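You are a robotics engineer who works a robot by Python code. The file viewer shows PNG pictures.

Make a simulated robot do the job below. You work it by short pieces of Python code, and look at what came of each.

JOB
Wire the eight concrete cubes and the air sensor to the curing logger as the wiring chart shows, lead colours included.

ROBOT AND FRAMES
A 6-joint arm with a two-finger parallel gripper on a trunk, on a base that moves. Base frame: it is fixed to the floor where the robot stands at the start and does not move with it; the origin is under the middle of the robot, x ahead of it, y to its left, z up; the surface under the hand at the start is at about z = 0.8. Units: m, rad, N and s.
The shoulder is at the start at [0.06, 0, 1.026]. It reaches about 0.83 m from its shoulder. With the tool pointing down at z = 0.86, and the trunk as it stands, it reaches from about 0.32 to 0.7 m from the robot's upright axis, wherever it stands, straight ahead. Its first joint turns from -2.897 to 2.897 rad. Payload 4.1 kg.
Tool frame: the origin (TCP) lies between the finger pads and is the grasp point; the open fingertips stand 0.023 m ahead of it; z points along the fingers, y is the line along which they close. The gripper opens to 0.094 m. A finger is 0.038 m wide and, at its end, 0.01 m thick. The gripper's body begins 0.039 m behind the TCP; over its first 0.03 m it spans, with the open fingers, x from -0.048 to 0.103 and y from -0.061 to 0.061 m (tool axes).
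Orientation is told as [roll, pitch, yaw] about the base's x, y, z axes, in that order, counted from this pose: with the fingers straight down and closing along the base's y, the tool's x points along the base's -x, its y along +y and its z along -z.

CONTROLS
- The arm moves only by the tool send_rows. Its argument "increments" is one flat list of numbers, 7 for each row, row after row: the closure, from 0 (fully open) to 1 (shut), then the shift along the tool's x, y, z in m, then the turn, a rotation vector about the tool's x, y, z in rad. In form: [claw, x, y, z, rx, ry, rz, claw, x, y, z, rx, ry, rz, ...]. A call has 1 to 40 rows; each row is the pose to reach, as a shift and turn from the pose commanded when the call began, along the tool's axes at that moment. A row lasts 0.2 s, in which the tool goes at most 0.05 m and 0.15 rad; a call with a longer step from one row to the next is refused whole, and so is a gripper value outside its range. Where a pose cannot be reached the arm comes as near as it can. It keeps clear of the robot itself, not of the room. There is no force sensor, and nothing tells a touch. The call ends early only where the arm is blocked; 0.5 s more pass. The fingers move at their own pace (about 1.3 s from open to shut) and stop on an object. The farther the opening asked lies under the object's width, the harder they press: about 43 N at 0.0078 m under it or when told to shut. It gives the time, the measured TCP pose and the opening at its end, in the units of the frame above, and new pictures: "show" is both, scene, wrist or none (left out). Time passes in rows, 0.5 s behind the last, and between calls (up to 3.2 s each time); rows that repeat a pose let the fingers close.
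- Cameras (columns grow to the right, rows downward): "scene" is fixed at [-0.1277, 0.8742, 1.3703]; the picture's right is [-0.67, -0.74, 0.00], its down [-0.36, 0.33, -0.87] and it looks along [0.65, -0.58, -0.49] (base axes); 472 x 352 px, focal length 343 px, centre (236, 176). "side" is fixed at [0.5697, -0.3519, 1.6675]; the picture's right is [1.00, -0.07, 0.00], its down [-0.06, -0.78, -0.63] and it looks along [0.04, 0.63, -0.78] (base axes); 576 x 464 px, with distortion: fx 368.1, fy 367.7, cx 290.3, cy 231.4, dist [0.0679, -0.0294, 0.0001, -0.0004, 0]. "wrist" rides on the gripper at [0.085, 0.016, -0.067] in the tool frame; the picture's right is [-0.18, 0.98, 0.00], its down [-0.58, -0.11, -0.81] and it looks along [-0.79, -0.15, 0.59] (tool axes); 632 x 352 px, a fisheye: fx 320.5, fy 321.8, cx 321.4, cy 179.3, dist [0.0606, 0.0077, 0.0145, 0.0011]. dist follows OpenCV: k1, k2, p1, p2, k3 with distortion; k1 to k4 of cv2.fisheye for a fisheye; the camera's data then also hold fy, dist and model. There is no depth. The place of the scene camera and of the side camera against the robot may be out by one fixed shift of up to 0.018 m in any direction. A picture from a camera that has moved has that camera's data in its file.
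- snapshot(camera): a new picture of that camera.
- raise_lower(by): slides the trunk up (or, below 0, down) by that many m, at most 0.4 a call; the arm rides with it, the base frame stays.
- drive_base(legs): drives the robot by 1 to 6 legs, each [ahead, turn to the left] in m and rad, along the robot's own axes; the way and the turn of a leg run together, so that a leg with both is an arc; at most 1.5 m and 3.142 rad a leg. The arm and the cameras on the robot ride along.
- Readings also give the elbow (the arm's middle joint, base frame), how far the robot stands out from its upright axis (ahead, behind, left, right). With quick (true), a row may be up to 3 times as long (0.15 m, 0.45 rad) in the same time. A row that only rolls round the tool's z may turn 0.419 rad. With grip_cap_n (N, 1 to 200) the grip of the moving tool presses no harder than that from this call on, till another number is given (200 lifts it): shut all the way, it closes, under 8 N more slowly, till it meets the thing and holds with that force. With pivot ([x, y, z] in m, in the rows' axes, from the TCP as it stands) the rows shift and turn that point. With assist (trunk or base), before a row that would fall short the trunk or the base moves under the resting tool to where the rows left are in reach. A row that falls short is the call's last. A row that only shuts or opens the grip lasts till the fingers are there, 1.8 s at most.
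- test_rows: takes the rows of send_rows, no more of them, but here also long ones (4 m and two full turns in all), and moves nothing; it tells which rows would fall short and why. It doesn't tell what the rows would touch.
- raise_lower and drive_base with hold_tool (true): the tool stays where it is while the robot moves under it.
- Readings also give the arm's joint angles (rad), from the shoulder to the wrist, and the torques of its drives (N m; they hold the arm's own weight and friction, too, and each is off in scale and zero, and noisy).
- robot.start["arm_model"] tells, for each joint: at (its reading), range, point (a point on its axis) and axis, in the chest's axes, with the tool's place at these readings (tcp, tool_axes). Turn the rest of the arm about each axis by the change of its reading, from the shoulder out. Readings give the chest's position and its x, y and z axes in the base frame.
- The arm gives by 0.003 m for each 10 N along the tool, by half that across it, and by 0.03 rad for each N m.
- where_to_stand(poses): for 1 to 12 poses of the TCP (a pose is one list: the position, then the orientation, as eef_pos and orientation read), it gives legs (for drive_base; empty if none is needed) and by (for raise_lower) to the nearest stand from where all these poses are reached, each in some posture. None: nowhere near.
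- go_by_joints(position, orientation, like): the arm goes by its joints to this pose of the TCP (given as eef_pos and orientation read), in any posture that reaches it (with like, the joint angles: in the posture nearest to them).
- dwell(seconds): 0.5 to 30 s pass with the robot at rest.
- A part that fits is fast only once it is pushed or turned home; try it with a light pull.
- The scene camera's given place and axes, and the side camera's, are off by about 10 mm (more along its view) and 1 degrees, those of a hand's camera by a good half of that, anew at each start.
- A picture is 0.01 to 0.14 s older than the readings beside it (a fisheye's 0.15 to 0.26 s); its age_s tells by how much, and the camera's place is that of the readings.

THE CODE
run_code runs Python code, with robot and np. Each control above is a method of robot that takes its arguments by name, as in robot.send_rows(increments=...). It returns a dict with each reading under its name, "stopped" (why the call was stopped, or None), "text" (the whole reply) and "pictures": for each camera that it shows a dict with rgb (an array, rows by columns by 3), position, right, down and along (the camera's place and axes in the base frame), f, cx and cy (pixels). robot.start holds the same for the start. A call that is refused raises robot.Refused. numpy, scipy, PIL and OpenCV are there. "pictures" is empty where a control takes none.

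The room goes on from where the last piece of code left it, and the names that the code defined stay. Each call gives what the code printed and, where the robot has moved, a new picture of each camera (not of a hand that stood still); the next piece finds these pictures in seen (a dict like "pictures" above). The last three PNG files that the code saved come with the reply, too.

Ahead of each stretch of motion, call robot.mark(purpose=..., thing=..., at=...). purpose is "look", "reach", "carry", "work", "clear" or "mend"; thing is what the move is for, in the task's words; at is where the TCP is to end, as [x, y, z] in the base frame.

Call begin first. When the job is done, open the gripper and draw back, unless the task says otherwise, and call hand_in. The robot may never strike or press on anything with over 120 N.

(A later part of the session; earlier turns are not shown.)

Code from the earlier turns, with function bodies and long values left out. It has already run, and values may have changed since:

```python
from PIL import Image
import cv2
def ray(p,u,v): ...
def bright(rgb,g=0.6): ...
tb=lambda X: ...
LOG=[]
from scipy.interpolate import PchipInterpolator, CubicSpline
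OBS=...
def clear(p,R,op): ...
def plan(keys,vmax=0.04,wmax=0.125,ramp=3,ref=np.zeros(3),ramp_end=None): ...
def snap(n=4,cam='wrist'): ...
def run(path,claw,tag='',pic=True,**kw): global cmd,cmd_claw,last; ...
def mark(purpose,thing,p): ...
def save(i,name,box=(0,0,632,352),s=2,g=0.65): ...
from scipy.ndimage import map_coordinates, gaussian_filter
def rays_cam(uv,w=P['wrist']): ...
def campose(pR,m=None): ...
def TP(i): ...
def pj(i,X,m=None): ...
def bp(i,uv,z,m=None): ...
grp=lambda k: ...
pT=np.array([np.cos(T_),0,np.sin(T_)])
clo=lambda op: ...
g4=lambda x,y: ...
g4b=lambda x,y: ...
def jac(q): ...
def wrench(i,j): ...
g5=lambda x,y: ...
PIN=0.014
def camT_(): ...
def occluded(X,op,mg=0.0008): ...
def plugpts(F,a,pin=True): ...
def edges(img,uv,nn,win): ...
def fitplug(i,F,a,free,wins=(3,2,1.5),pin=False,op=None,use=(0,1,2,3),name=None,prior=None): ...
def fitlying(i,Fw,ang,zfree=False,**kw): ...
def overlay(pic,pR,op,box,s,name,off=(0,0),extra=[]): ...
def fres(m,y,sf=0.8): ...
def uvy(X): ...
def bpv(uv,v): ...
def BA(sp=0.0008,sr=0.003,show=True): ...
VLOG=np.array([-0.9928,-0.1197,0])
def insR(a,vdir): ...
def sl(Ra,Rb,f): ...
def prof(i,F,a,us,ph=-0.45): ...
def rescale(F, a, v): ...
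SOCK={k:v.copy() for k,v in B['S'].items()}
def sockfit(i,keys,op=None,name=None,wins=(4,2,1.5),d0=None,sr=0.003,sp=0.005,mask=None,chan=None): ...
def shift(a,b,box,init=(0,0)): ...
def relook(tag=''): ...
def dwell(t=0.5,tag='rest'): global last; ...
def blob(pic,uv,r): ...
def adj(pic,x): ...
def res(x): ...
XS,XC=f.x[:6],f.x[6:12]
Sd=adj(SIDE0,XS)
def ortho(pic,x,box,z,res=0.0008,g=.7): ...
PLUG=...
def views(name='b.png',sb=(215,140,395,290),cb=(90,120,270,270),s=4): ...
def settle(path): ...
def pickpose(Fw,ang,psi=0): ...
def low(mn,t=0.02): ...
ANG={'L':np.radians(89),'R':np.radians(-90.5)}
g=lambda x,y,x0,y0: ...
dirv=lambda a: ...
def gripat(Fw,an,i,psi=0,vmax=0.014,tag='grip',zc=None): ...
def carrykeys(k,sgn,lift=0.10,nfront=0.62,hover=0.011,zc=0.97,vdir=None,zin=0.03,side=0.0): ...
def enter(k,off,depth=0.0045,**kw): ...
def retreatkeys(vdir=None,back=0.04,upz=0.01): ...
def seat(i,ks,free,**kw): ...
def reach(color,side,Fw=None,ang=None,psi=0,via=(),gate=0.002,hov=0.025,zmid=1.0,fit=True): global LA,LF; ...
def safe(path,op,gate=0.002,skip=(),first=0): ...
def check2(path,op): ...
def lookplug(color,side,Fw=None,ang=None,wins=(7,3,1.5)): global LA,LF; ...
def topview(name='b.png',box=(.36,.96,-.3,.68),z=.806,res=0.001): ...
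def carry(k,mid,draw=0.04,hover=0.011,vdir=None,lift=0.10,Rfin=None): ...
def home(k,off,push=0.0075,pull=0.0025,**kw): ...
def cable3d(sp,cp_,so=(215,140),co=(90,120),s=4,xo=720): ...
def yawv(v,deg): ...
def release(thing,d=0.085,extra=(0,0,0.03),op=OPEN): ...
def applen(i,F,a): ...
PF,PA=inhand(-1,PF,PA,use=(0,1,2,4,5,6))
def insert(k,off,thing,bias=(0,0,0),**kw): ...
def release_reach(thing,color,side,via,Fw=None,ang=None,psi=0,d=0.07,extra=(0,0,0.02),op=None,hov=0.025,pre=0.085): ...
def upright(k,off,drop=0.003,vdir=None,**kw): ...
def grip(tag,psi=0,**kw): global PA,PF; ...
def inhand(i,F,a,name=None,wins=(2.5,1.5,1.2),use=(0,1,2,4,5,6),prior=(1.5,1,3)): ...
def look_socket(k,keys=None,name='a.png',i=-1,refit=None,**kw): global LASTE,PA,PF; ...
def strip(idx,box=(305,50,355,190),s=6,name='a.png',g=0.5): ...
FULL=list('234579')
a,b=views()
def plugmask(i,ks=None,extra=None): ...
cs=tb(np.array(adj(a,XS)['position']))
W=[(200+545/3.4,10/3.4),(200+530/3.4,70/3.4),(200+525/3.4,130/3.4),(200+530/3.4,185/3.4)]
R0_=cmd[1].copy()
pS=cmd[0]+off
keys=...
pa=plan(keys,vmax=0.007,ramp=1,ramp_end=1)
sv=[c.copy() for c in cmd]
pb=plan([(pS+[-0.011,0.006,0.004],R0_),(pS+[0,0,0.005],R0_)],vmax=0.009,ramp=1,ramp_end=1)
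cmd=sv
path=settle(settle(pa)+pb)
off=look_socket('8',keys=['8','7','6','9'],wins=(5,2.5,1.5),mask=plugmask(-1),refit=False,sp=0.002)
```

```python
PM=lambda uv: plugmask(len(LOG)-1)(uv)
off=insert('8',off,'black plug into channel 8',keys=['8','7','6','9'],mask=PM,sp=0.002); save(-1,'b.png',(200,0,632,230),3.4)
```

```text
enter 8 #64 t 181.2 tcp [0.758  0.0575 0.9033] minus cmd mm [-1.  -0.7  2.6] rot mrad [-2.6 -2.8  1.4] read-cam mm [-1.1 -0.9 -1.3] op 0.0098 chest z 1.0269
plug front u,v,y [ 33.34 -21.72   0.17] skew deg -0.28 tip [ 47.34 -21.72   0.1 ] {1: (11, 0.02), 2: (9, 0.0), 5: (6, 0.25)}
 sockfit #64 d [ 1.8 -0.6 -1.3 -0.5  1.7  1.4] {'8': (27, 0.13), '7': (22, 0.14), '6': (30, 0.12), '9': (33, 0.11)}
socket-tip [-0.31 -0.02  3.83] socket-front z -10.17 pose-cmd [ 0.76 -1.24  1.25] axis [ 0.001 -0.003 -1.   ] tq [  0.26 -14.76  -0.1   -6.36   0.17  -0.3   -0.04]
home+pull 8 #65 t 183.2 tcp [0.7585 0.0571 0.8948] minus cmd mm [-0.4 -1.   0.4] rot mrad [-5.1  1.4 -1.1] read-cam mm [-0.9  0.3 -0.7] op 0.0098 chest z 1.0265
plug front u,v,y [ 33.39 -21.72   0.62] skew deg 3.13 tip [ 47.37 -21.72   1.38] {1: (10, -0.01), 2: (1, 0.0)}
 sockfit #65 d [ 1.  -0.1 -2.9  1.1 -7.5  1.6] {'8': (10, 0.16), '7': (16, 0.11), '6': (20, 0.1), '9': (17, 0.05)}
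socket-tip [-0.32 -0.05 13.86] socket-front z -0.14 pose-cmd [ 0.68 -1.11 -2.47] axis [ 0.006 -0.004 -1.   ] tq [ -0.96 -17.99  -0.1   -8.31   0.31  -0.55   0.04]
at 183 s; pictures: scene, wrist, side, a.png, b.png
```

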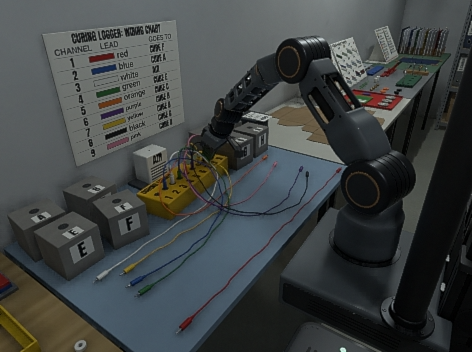

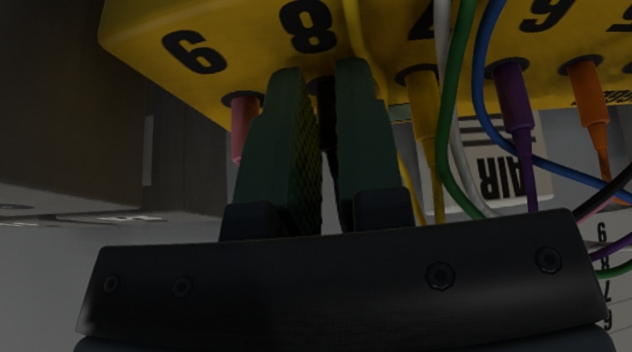

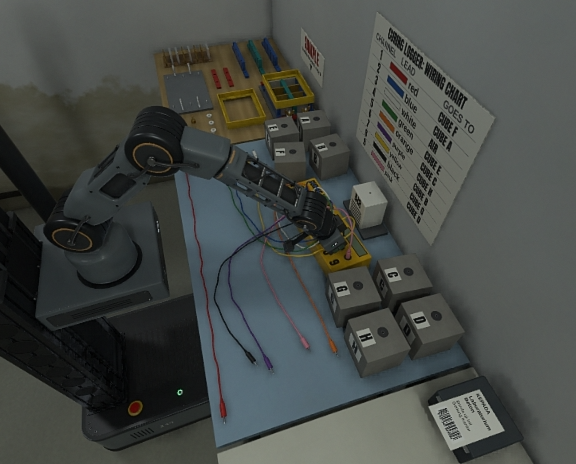

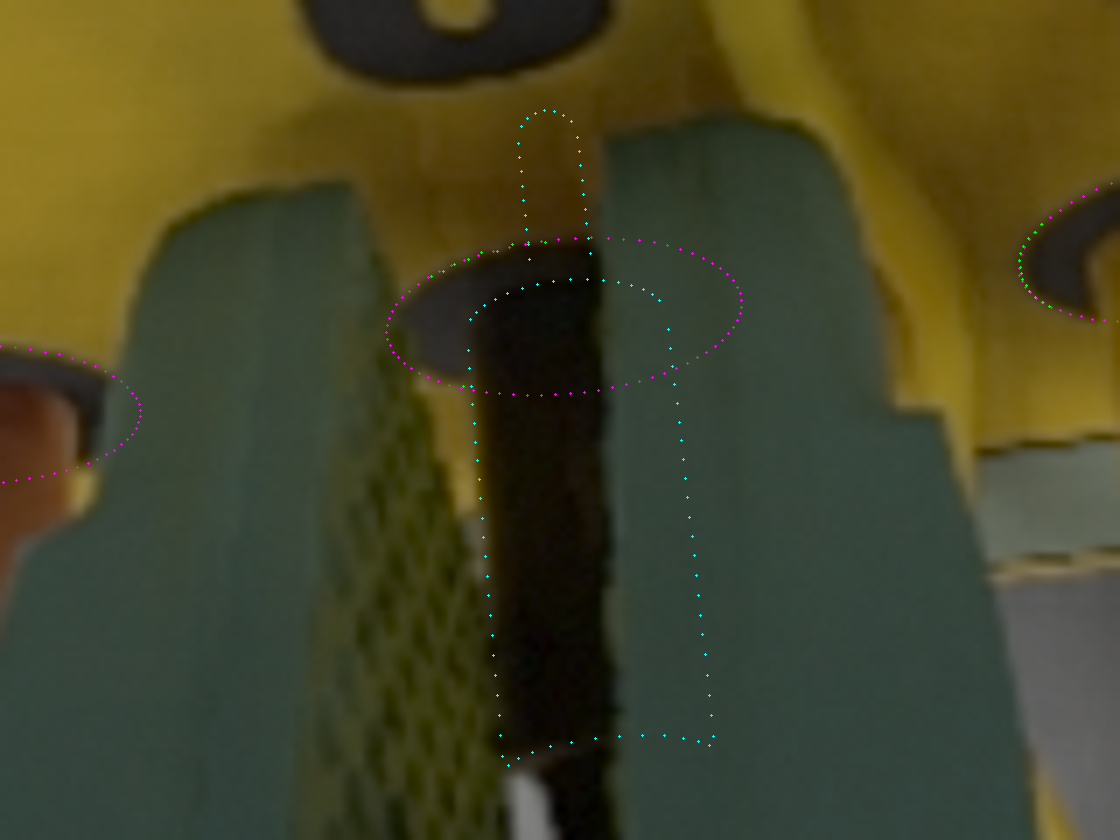

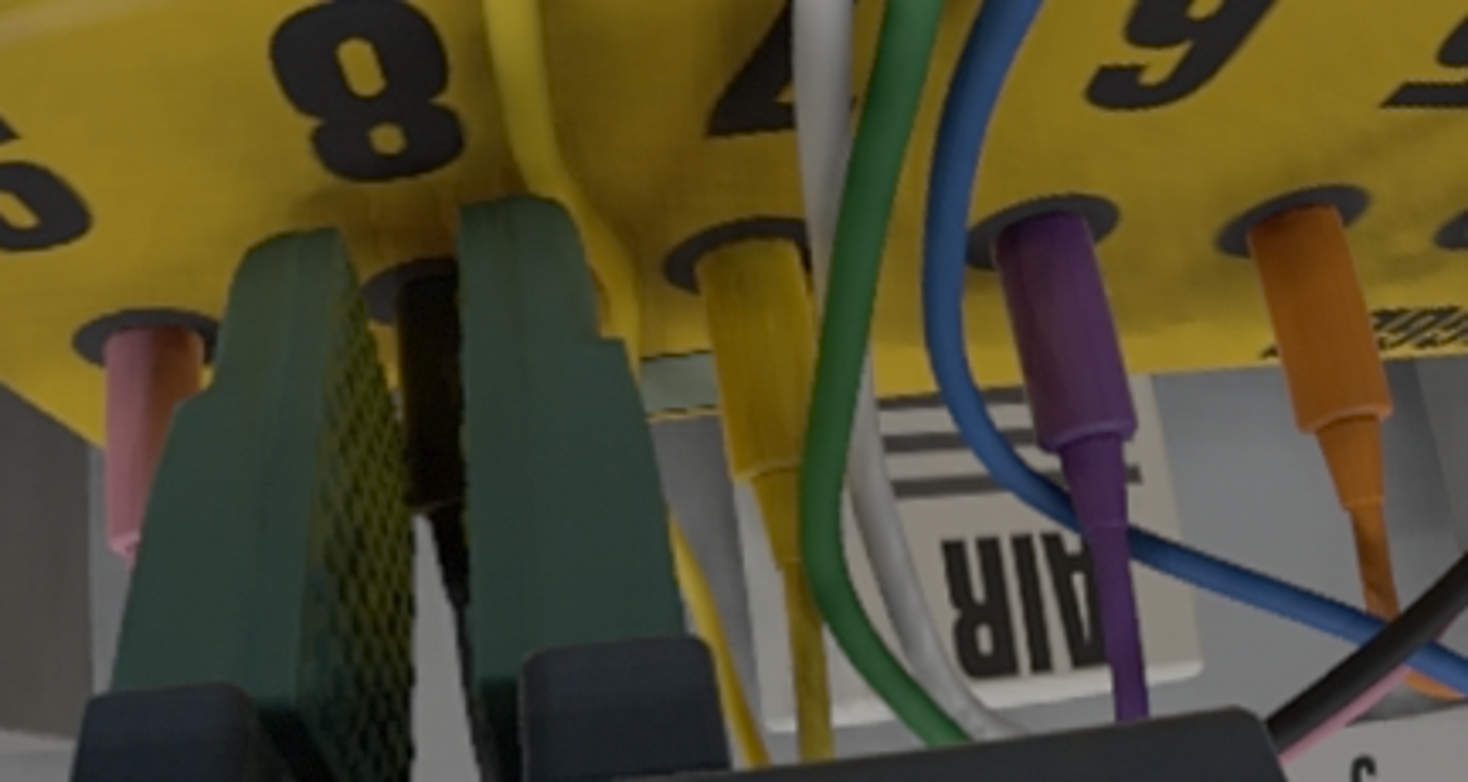

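```python
FULL.append('8')
print(PLUG['red'],np.degrees(ANG['R']))
Fw=(.397,-.2424); an=ANG['R']
release_reach('black plug in channel 8','red','R',via=[((.62,-.01,1.0),.25),((.46,-.13,.965),.78)],Fw=Fw,ang=an,extra=(-0.01,0,0.015))
OBS['p8']=(SOCK['8'][0],SOCK['8'][1],.0057,.0057,.8585+.035,0)
lookplug('red','R',Fw,an); a,b=views(sb=(240,160,400,290),cb=(110,120,240,250),s=5)
```

```text
{'L': (0.4205, 0.578), 'R': (0.3968, -0.2424)} -90.5
23 {'fing-p7': 0.0175, 'fing-p9': 0.0181}
hover red R #66 t 189.3 tcp [ 0.3974 -0.2117  0.8567] minus cmd mm [ 0.1 -1.3  2.1] rot mrad [-0.1 -3.9  2.4] read-cam mm [-1.2 -2.6  0.7] op 0.0215 chest z 1.0268
plug [ 0.3966 -0.2393  0.806 ] -91.6 [[ 27.6 -50.7   0.9]] {0: (21, -0.22), 1: (22, 0.19), 2: (16, -0.01)}
at 189 s; pictures: scene, wrist, side, a.png, b.png
```

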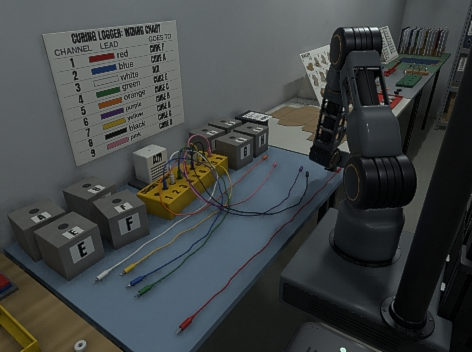

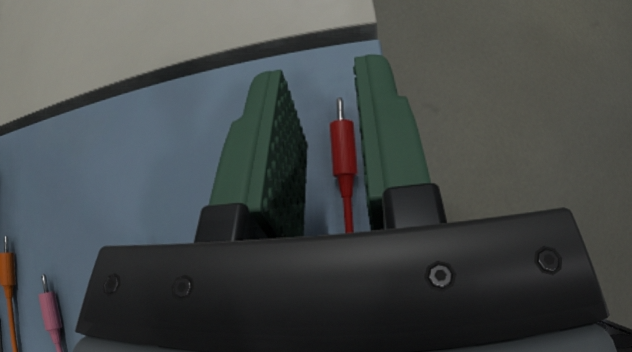

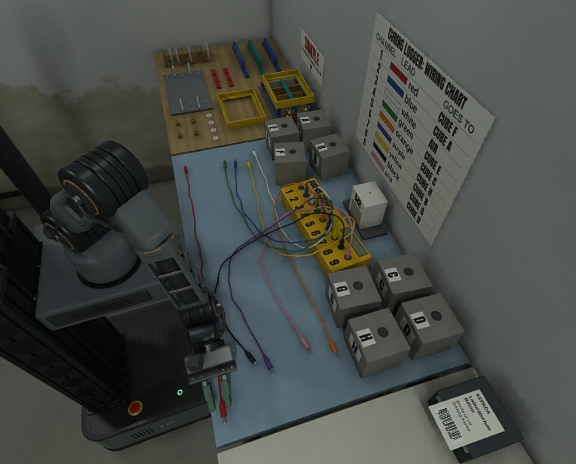

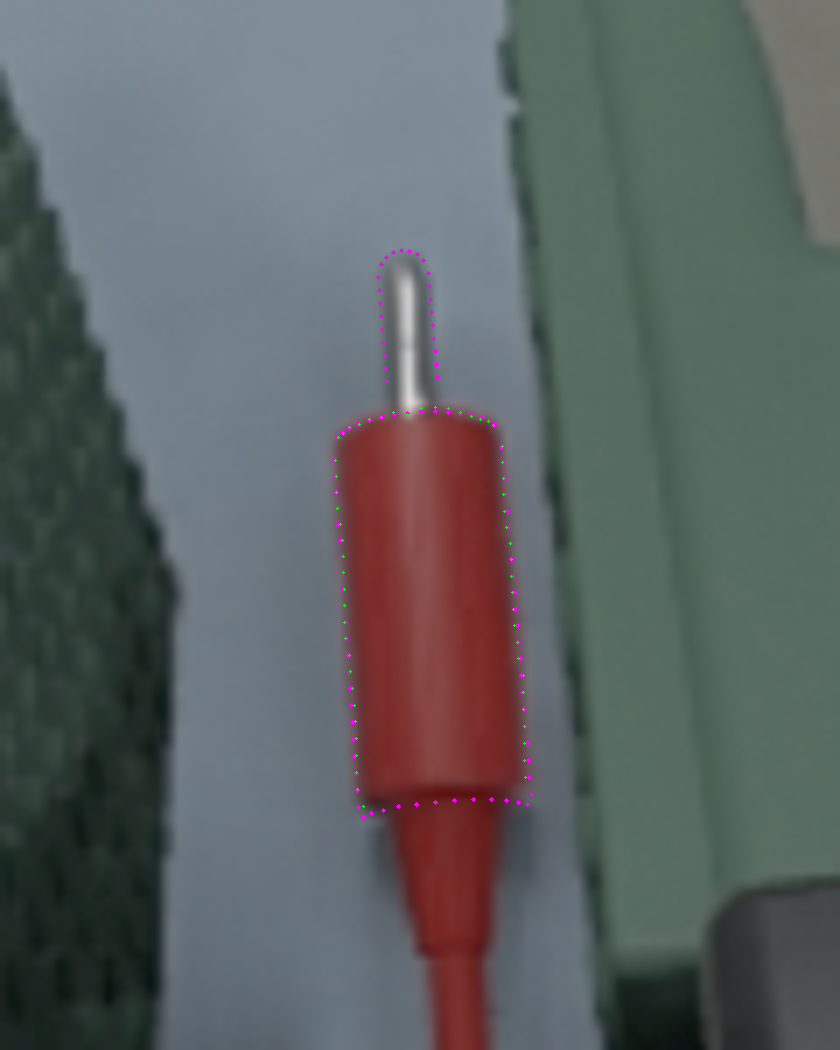

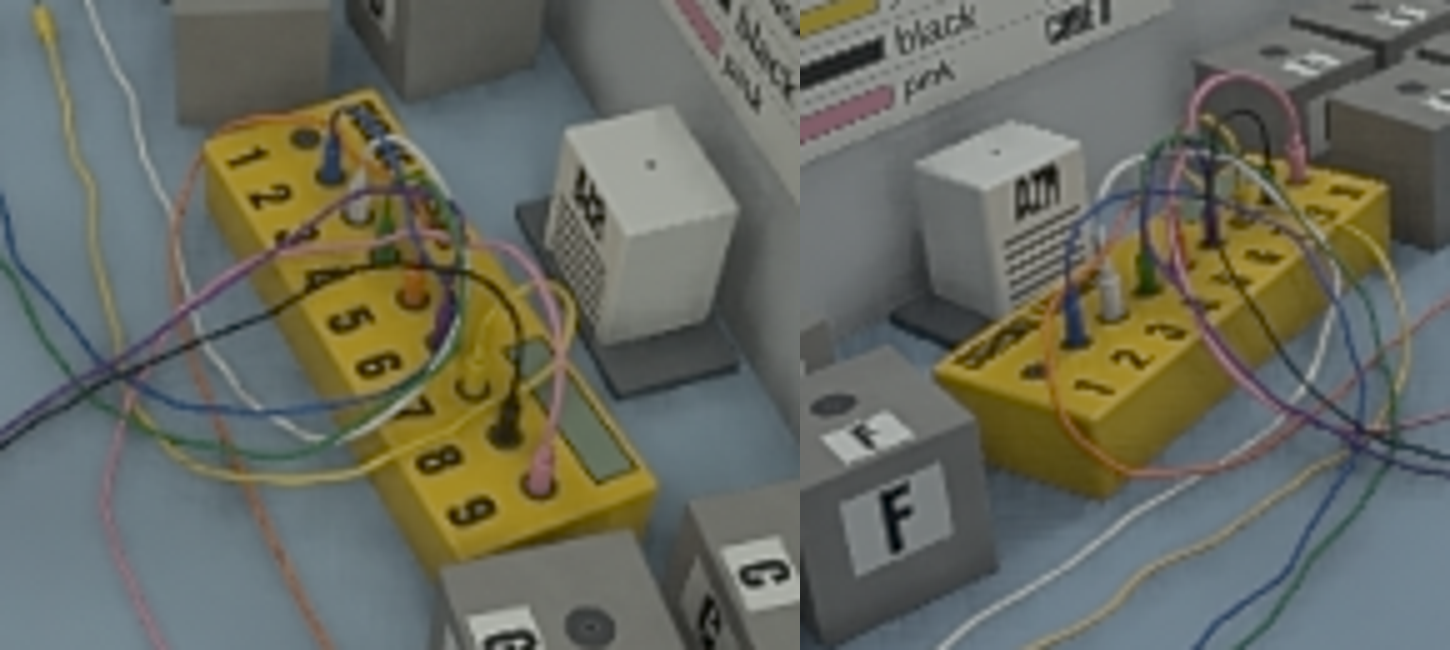

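```python
cable3d([(178,230),(195,175),(220,135),(260,120),(310,125),(350,148),(385,175)],[(1260,445),(1180,475),(1120,465),(1075,430),(1050,380),(1048,330),(1070,290),(1100,245),(1130,210)],so=(240,160),co=(110,120),s=5,xo=800)
print(SOCK['1'],SOCK['2'])
save(46,'a.png',(150,0,632,250),3)
```

```text
[(np.float64(1.2), [0.664, 0.3, 0.814])]
[(np.float64(2.2), [0.683, 0.325, 0.833])]
[(np.float64(3.2), [0.702, 0.333, 0.855])]
[(np.float64(4.0), [0.725, 0.323, 0.87])]
[(np.float64(4.9), [0.75, 0.3, 0.88]), (np.float64(5.3), [0.748, 0.293, 0.888]), (np.float64(5.5), [0.748, 0.291, 0.891]), (np.float64(5.5), [0.747, 0.29, 0.892]), (np.float64(5.7), [0.746, 0.286, 0.896]), (np.float64(6.1), [0.744, 0.28, 0.902]), (np.float64(6.2), [0.743, 0.277, 0.906]), (np.float64(6.4), [0.742, 0.273, 0.909]), (np.float64(6.6), [0.74, 0.27, 0.913]), (np.float64(6.7), [0.739, 0.266, 0.916]), (np.float64(7.0), [0.737, 0.261, 0.922])]
[(np.float64(5.3), [0.768, 0.278, 0.876]), (np.float64(5.5), [0.767, 0.276, 0.878]), (np.float64(5.5), [0.767, 0.274, 0.88]), (np.float64(5.7), [0.766, 0.271, 0.883]), (np.float64(6.0), [0.764, 0.266, 0.889]), (np.float64(6.2), [0.762, 0.262, 0.893]), (np.float64(6.3), [0.761, 0.259, 0.896]), (np.float64(6.5), [0.76, 0.256, 0.899]), (np.float64(6.6), [0.759, 0.253, 0.902]), (np.float64(6.8), [0.758, 0.25, 0.906]), (np.float64(7.0), [0.756, 0.245, 0.911])]
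[(np.float64(5.2), [0.786, 0.264, 0.86]), (np.float64(5.4), [0.785, 0.261, 0.864]), (np.float64(5.5), [0.784, 0.259, 0.866]), (np.float64(5.6), [0.784, 0.257, 0.868]), (np.float64(5.9), [0.782, 0.253, 0.873]), (np.float64(6.1), [0.78, 0.248, 0.879]), (np.float64(6.3), [0.778, 0.245, 0.882]), (np.float64(6.4), [0.777, 0.242, 0.885]), (np.float64(6.5), [0.776, 0.239, 0.888]), (np.float64(6.7), [0.775, 0.236, 0.892]), (np.float64(6.8), [0.774, 0.233, 0.896])]
[0.75126789 0.30984445 0.85851454] [0.75551734 0.27409613 0.85851454]
at 189 s; pictures: a.png
```

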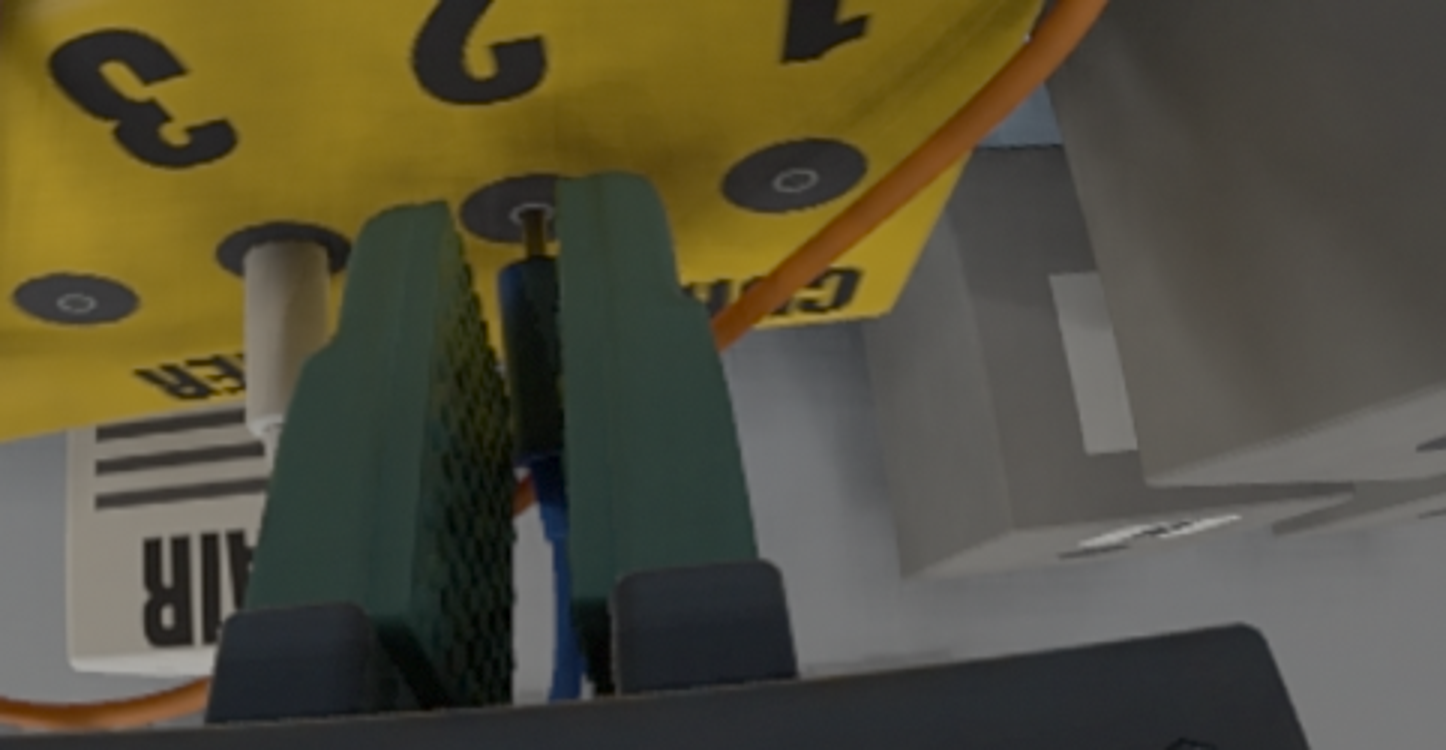

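```python
grip('grip red R')
SOCK['1s']=SOCK['1']+[0.006,0.007,0]
path,ph=carry('1s',[((.49,-.06,.94),.55),((.55,.17,.945),.92),((.635,.30,.93),1),((.725,.321,.908),1),((.757,.321,.884),1)],hover=0.0045)
safe(path,0.011,first=1)
mark('carry','red lead, plug to channel 1',ph+[-0.006,-0.007,-.018]); run(path,1.0,'hover ch1'); off=look_socket('1',keys=['1','2','3'],wins=(5,2.5,1.5),mask=PM,sp=0.002); save(-1,'b.png',(150,0,582,230),3.4)
```

```text
grip red R #67 t 191.1 tcp [ 0.3964 -0.2068  0.829 ] minus cmd mm [-0.8 -0.9  1.2] rot mrad [-2.2 -1.3 -1.2] read-cam mm [-0.7 -1.  -0.2] op 0.0099 chest z 1.0268
tq [  0.68 -14.14  -0.1   -3.29  -0.13   0.89  -0.02] before [  0.5  -14.    -0.09  -3.71  -0.09   0.84  -0.05]
v -22.8
plug front u,v,y [ 33.49 -22.81   0.57] skew deg 4.49 tip [ 47.44 -22.81   1.67] {1: (10, -0.03), 2: (8, 0.05), 5: (6, 0.01), 6: (1, -0.73)}
[[0.395, -0.262, 0.813], [0.393, -0.281, 0.886], [0.415, -0.23, 0.921], [0.463, -0.13, 0.936], [0.5, -0.024, 0.94], [0.525, 0.08, 0.942], [0.557, 0.187, 0.945], [0.61, 0.28, 0.936], [0.702, 0.319, 0.916], [0.757, 0.321, 0.88], [0.757, 0.317, 0.863]]
30 {}
hover ch1 #68 t 197.7 tcp [0.7351 0.3137 0.9112] minus cmd mm [ 0.5 -0.4  0.7] rot mrad [-3.8  3.6  4.4] read-cam mm [-0.8 -1.3  1.1] op 0.0096 chest z 1.0268
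plug front u,v,y [ 33.45 -22.81   0.16] skew deg 0.42 tip [ 47.45 -22.81   0.26] {1: (11, -0.06), 2: (7, 0.59), 5: (9, 0.01), 6: (6, -0.14)}
 sockfit #68 d [ 1.2  0.  -0.8 -1.6  0.5  1.1] {'1': (47, 0.09), '2': (51, 0.08), '3': (41, 0.09)}
socket-tip [-7.4  -6.77 -4.35] socket-front z -18.35 pose-cmd [ 1.64 -0.36 -0.08] axis [-0.005  0.002 -1.   ] tq [  0.31 -15.38  -0.1   -7.3   -0.14  -0.63   0.04]
at 198 s; pictures: scene, wrist, side, a.png, b.png
```

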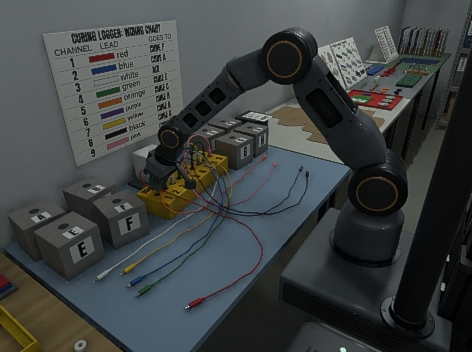

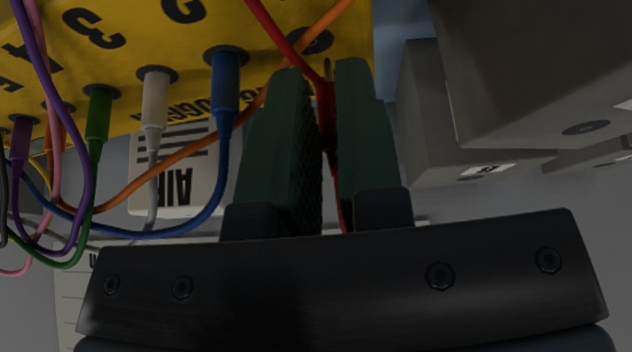

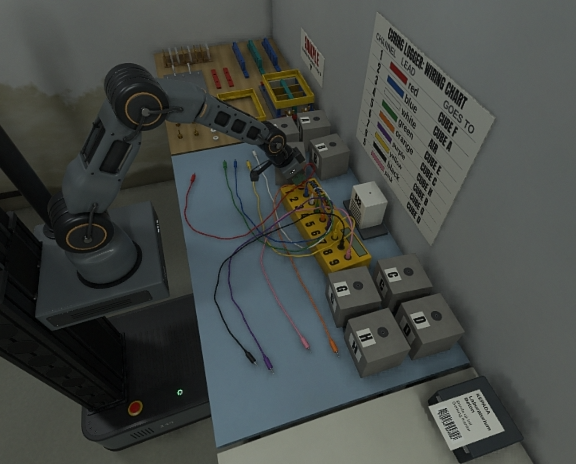

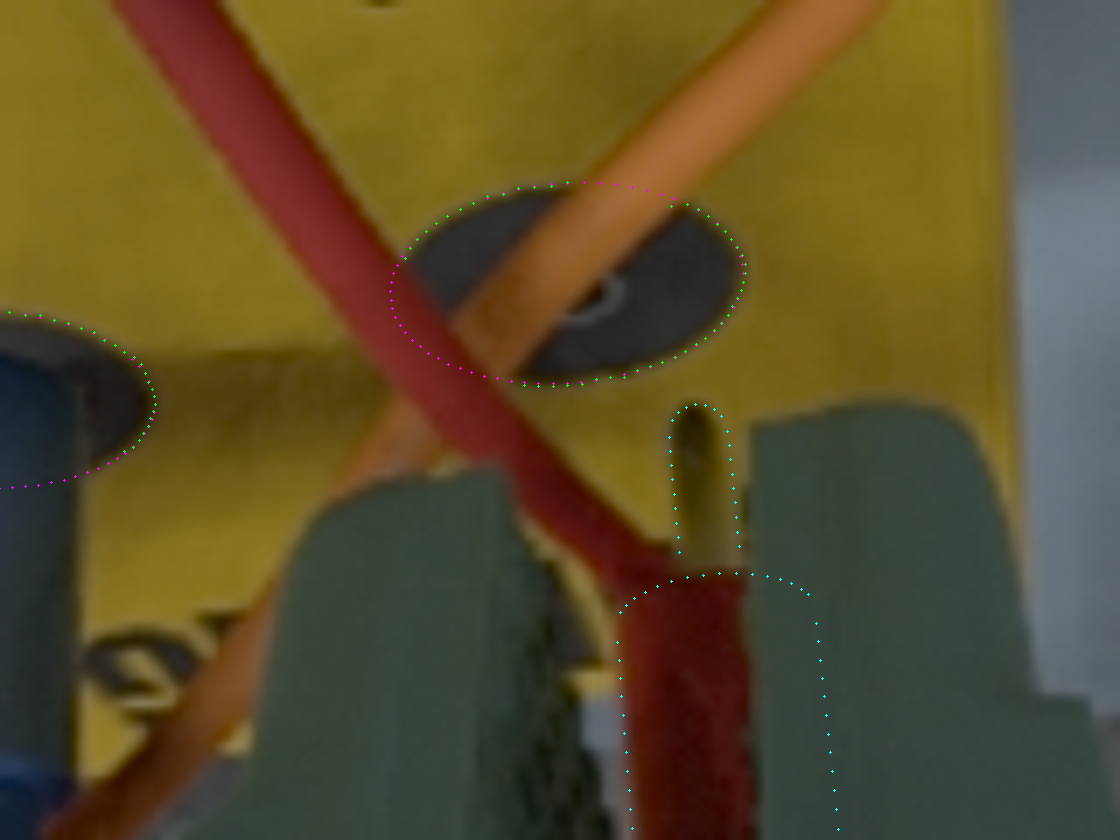

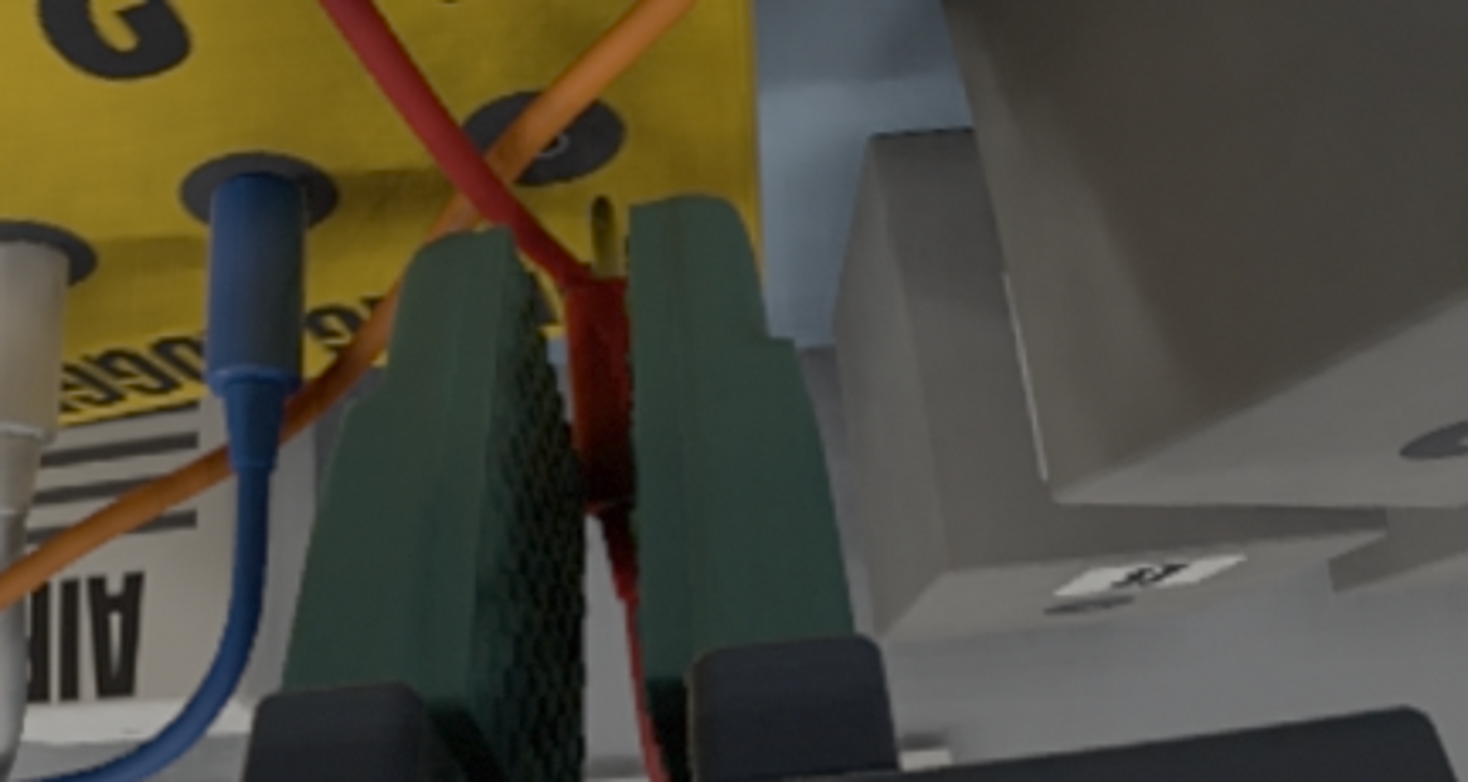

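```python
a=snap(10,'side'); b=snap(10,'scene')
ims=[np.array(Image.fromarray(bright(p['rgb'],.7)).crop(bx).resize((780,780),Image.BICUBIC)) for p,bx in((a,(270,155,335,220)),(b,(130,145,195,210)))]
Image.fromarray(np.hstack(ims)).save('b.png')
save(68,'a.png',(240,0,380,130),9,g=.55)
def width(i,p0,p1,hw=10):
    """apparent width (px) of a lead crossing the segment's midpoint; p0,p1 lie along the lead"""
    img=LOG[i]['pic']['rgb']; p0=np.array(p0,float);p1=np.array(p1,float); t=(p1-p0)/np.linalg.norm(p1-p0); n=np.array([-t[1],t[0]])
    s=np.arange(-hw,hw,.1); q=p0[None,None]+np.linspace(0,1,7)[:,None,None]*(p1-p0)+s[None,:,None]*n
    v=np.stack([map_coordinates(img[...,c],[q[...,1],q[...,0]],order=1) for c in range(3)],-1).mean(0)
    g=v[:,1]/(v[:,0]+1); d=np.gradient(gaussian_filter(g,4)); i0,i1=d.argmin(),d.argmax(); c=(p0+p1)/2+n*(s[i0]+s[i1])/2
    r=rays_cam(np.array([c+n*(s[i0]-s[i1])/2,c-n*(s[i0]-s[i1])/2])); r/=np.linalg.norm(r,axis=1)[:,None]; ang=np.arccos(r[0]@r[1])
    o,R=campose(TP(i)); dd=R@rays_cam(c[None])[0]; dd/=np.linalg.norm(dd); return c.round(1),round(s[i1]-s[i0],2),(o+dd*0.004/ang).round(4)
for p0,p1 in [((254,6),(258,11)),((268,25),(272,30)),((290,53),(293,56)),((309,71),(312,74)),((335,13),(339,9)),((327,21),(330,18))]: print(width(68,p0,p1,8))
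```

```text
(array([256.7,   8. ]), np.float64(12.5), array([0.7215, 0.2954, 0.8636]))
(array([270.3,  27.3]), np.float64(11.8), array([0.7298, 0.2982, 0.8657]))
(array([291.4,  54.6]), np.float64(10.7), array([0.7441, 0.3033, 0.8688]))
(array([309.7,  73.3]), np.float64(8.6), array([0.7735, 0.3082, 0.8615]))
(array([336.,  10.]), np.float64(12.1), array([0.7267, 0.3208, 0.8639]))
(array([327.4,  18.4]), np.float64(12.0), array([0.7285, 0.3177, 0.8657]))
at 198 s; pictures: b.png, a.png
```

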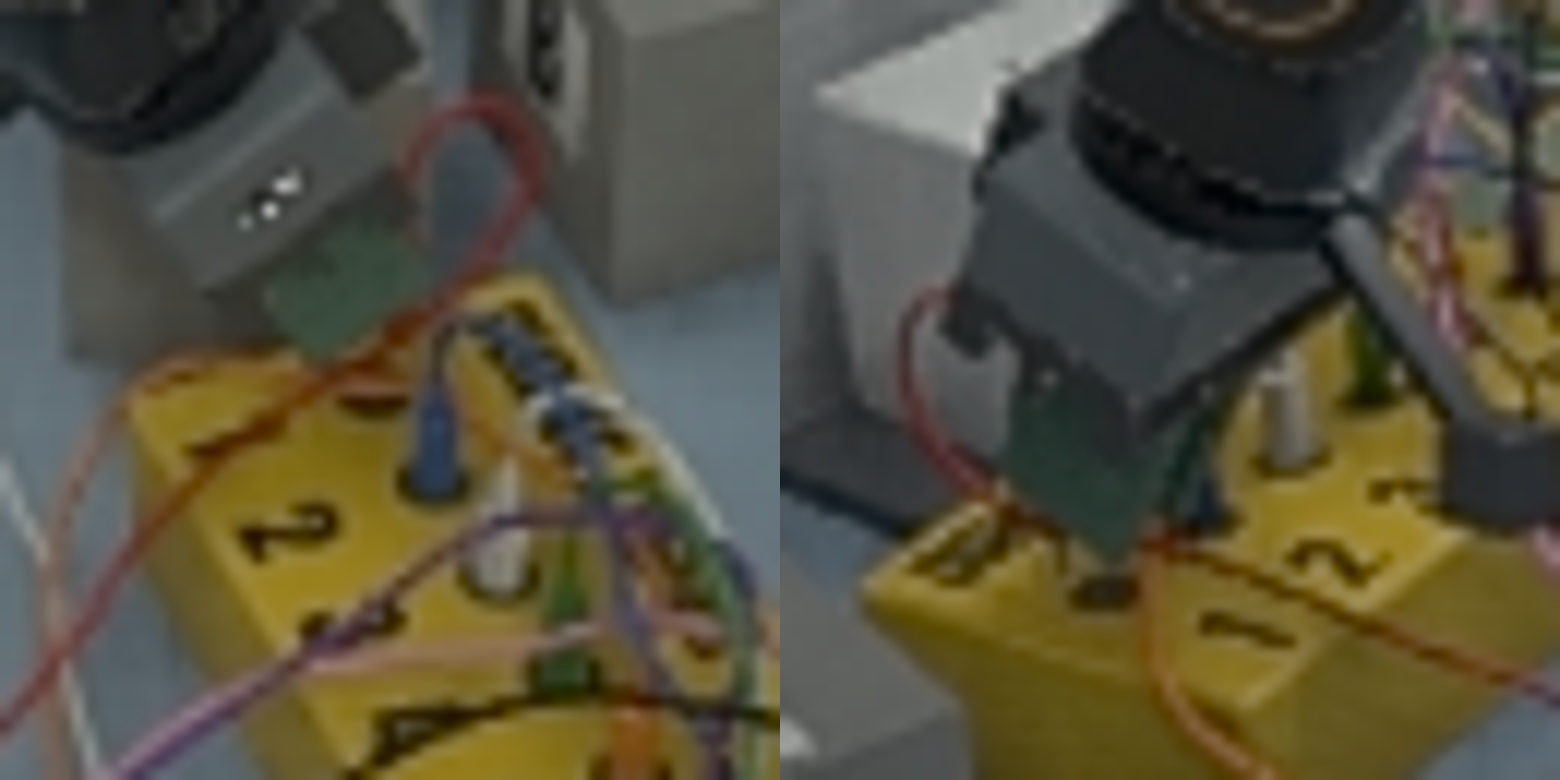

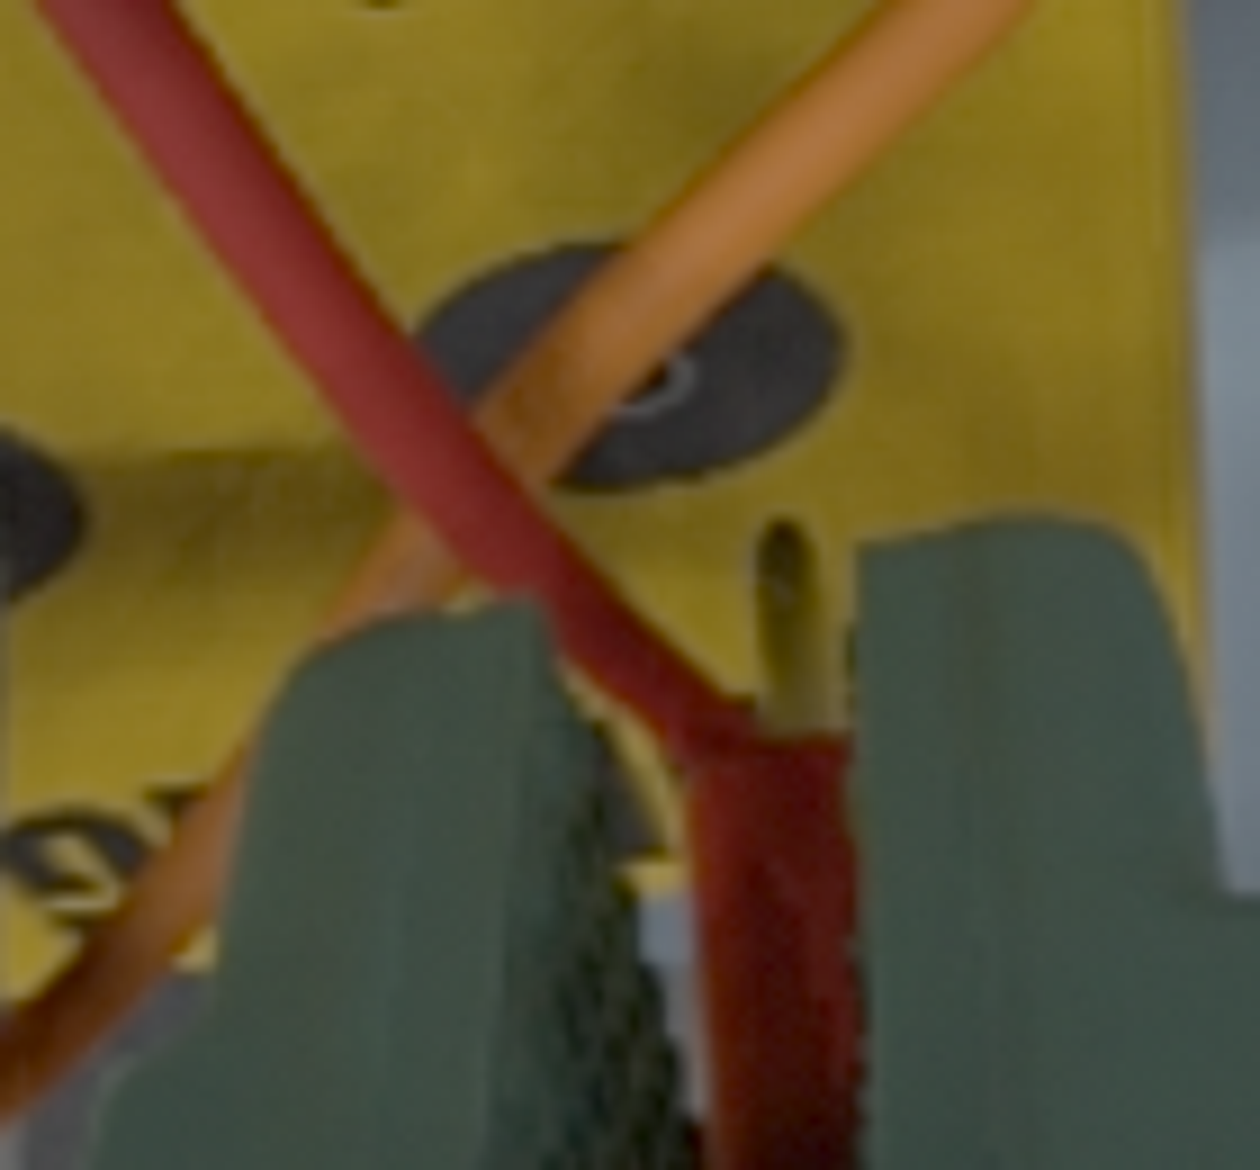

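```python
cable3d([(480,100),(535,170),(500,245),(440,300),(380,350),(300,400),(220,450),(160,520)],[(950,290),(915,320),(910,370),(935,440),(985,490),(1040,525),(1100,540),(1170,548),(1250,575),(1340,610),(1450,655),(1550,690)],so=(270,155),co=(130,145),s=12,xo=780)
# wrist rays against side rays
def wside(i,wp,sp,so,s,pic=None):
    A=np.array([(so[0]+x/s-.5,so[1]+y/s-.5) for x,y in sp]); t=np.linspace(0,len(A)-1,300); Ad=CubicSpline(np.arange(len(A)),A)(t); o,R=campose(TP(i))
    for w in wp:
        d=R@rays_cam(np.array([w],float))[0]; d/=np.linalg.norm(d); best=(9,)
        for q in Ad:
            o2,d2=ray(Sd,*q); o2=tb(o2); d2=tb(d2); k=np.linalg.lstsq(np.stack([d,-d2],1),o2-o,rcond=None)[0]; e=np.linalg.norm(o+k[0]*d-o2-k[1]*d2)
            if e<best[0]: best=(e,(o+k[0]*d).round(4))
        print(w,best)
wside(68,[(256.7,8),(270.3,27.3),(291.4,54.6),(301,65),(309.7,73.3),(318,81)],[(535,170),(500,245),(440,300),(380,350),(300,400),(220,450),(160,520),(100,600)],(270,155),12)
PA=pT.copy(); PF[1]=0.0002; tipT=PF+PIN*PA
for y in (0,-10,-15,-20,-25):
    Ri=insR(PA,yawv(VLOG,y)); print(y,low(clear(SOCK['1']-Ri@PF,Ri,0.011)))
```

```text
[(np.float64(0.9), [0.783, 0.328, 0.933]), (np.float64(1.0), [0.783, 0.329, 0.933]), (np.float64(1.1), [0.783, 0.329, 0.932])]
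[(np.float64(0.4), [0.794, 0.311, 0.925]), (np.float64(0.6), [0.795, 0.313, 0.924]), (np.float64(2.0), [0.797, 0.322, 0.912])]
[(np.float64(3.4), [0.788, 0.321, 0.89])]
[(np.float64(4.6), [0.771, 0.318, 0.879])]
[(np.float64(6.0), [0.752, 0.31, 0.874])]
[(np.float64(7.4), [0.728, 0.3, 0.872])]
[(np.float64(8.5), [0.704, 0.294, 0.867])]
[(np.float64(9.5), [0.685, 0.284, 0.858])]
(256.7, 8) (np.float64(9.503573275990554e-05), array([0.7144, 0.2971, 0.8698]))
(270.3, 27.3) (np.float64(3.518298137204067e-05), array([0.7229, 0.2995, 0.871 ]))
(291.4, 54.6) (np.float64(0.000127147477835131), array([0.7381, 0.304 , 0.8725]))
(301, 65) (np.float64(8.893734619536034e-05), array([0.745 , 0.3066, 0.8732]))
(309.7, 73.3) (np.float64(5.6082826301393556e-05), array([0.7511, 0.3093, 0.8737]))
(318, 81) (np.float64(3.646929684978807e-05), array([0.757 , 0.3121, 0.8744]))
0 {'fing-log': 0.0028, 'fing-p2': 0.0113}
-10 {'fing-log': 0.0028, 'fing-p2': 0.0128}
-15 {'fing-log': 0.0028, 'fing-p2': 0.0139}
-20 {'fing-log': 0.0028, 'fing-p2': 0.0142}
-25 {'fing-log': 0.0028, 'fing-p2': 0.0142}
at 198 s; pictures: none, as the robot has not moved
```

```python
Ri=insR(PA,yawv(VLOG,-35)); print(low(clear(SOCK['1']-Ri@PF,Ri,0.011)))
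tip=cmd[0]+cmd[1]@tipT; X=tip+[off[0]*0.3,off[1]*0.5,0.0]
path=settle(plan([(X-Ri@tipT,Ri)],vmax=0.01,wmax=0.12,ramp=1,ramp_end=2,ref=tipT)); safe(path,0.011)
mark('mend','red lead, loop swung off the pin',path[-1][0]); run(path,1.0,'hover ch1 yawed'); off=look_socket('1',keys=['1','2','3'],wins=(5,2.5,1.5),mask=PM,sp=0.002,refit=False)
a=snap(10,'side'); b=snap(10,'scene')
ims=[np.array(Image.fromarray(bright(p['rgb'],.7)).crop(bx).resize((780,780),Image.BICUBIC)) for p,bx in((a,(270,155,335,220)),(b,(130,145,195,210)))]
Image.fromarray(np.hstack(ims)).save('b.png')
```

```text
{'fing-log': 0.0028, 'fing-p2': 0.0146}
8 rows; ik err 0.0000 max dq [0.02 0.02 0.03 0.14 0.06 0.24] q5 min 0.38 q end [-0.31  0.65  1.6  -0.59  0.64  1.26] {'fing-log': 0.0214, 'fing-p2': 0.019}
hover ch1 yawed #69 t 199.5 tcp [0.7346 0.325  0.9127] minus cmd mm [-0.2  0.7  2.1] rot mrad [-6.7 -1.5 -0.5] read-cam mm [-1.4 -2.2 -1.4] op 0.01 chest z 1.0268
plug front u,v,y [ 33.35 -22.81   0.33] skew deg 0.48 tip [ 47.35 -22.81   0.45] {1: (12, -0.01), 2: (6, 0.37), 5: (9, 0.02), 6: (6, -0.24)}
 sockfit #69 d [ 1.4 -1.8 -2.5 -1.1  1.2  9. ] {'1': (50, 0.11), '2': (16, 0.11), '3': (29, 0.08)}
socket-tip [-5.13 -2.58 -4.32] socket-front z -18.32 pose-cmd [ 1.27 -1.04 -0.31] axis [ 0.    -0.008 -1.   ] tq [  0.4  -16.36  -0.07  -7.23  -0.39  -0.2    0.01]
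at 200 s; pictures: scene, wrist, side, a.png, b.png
```

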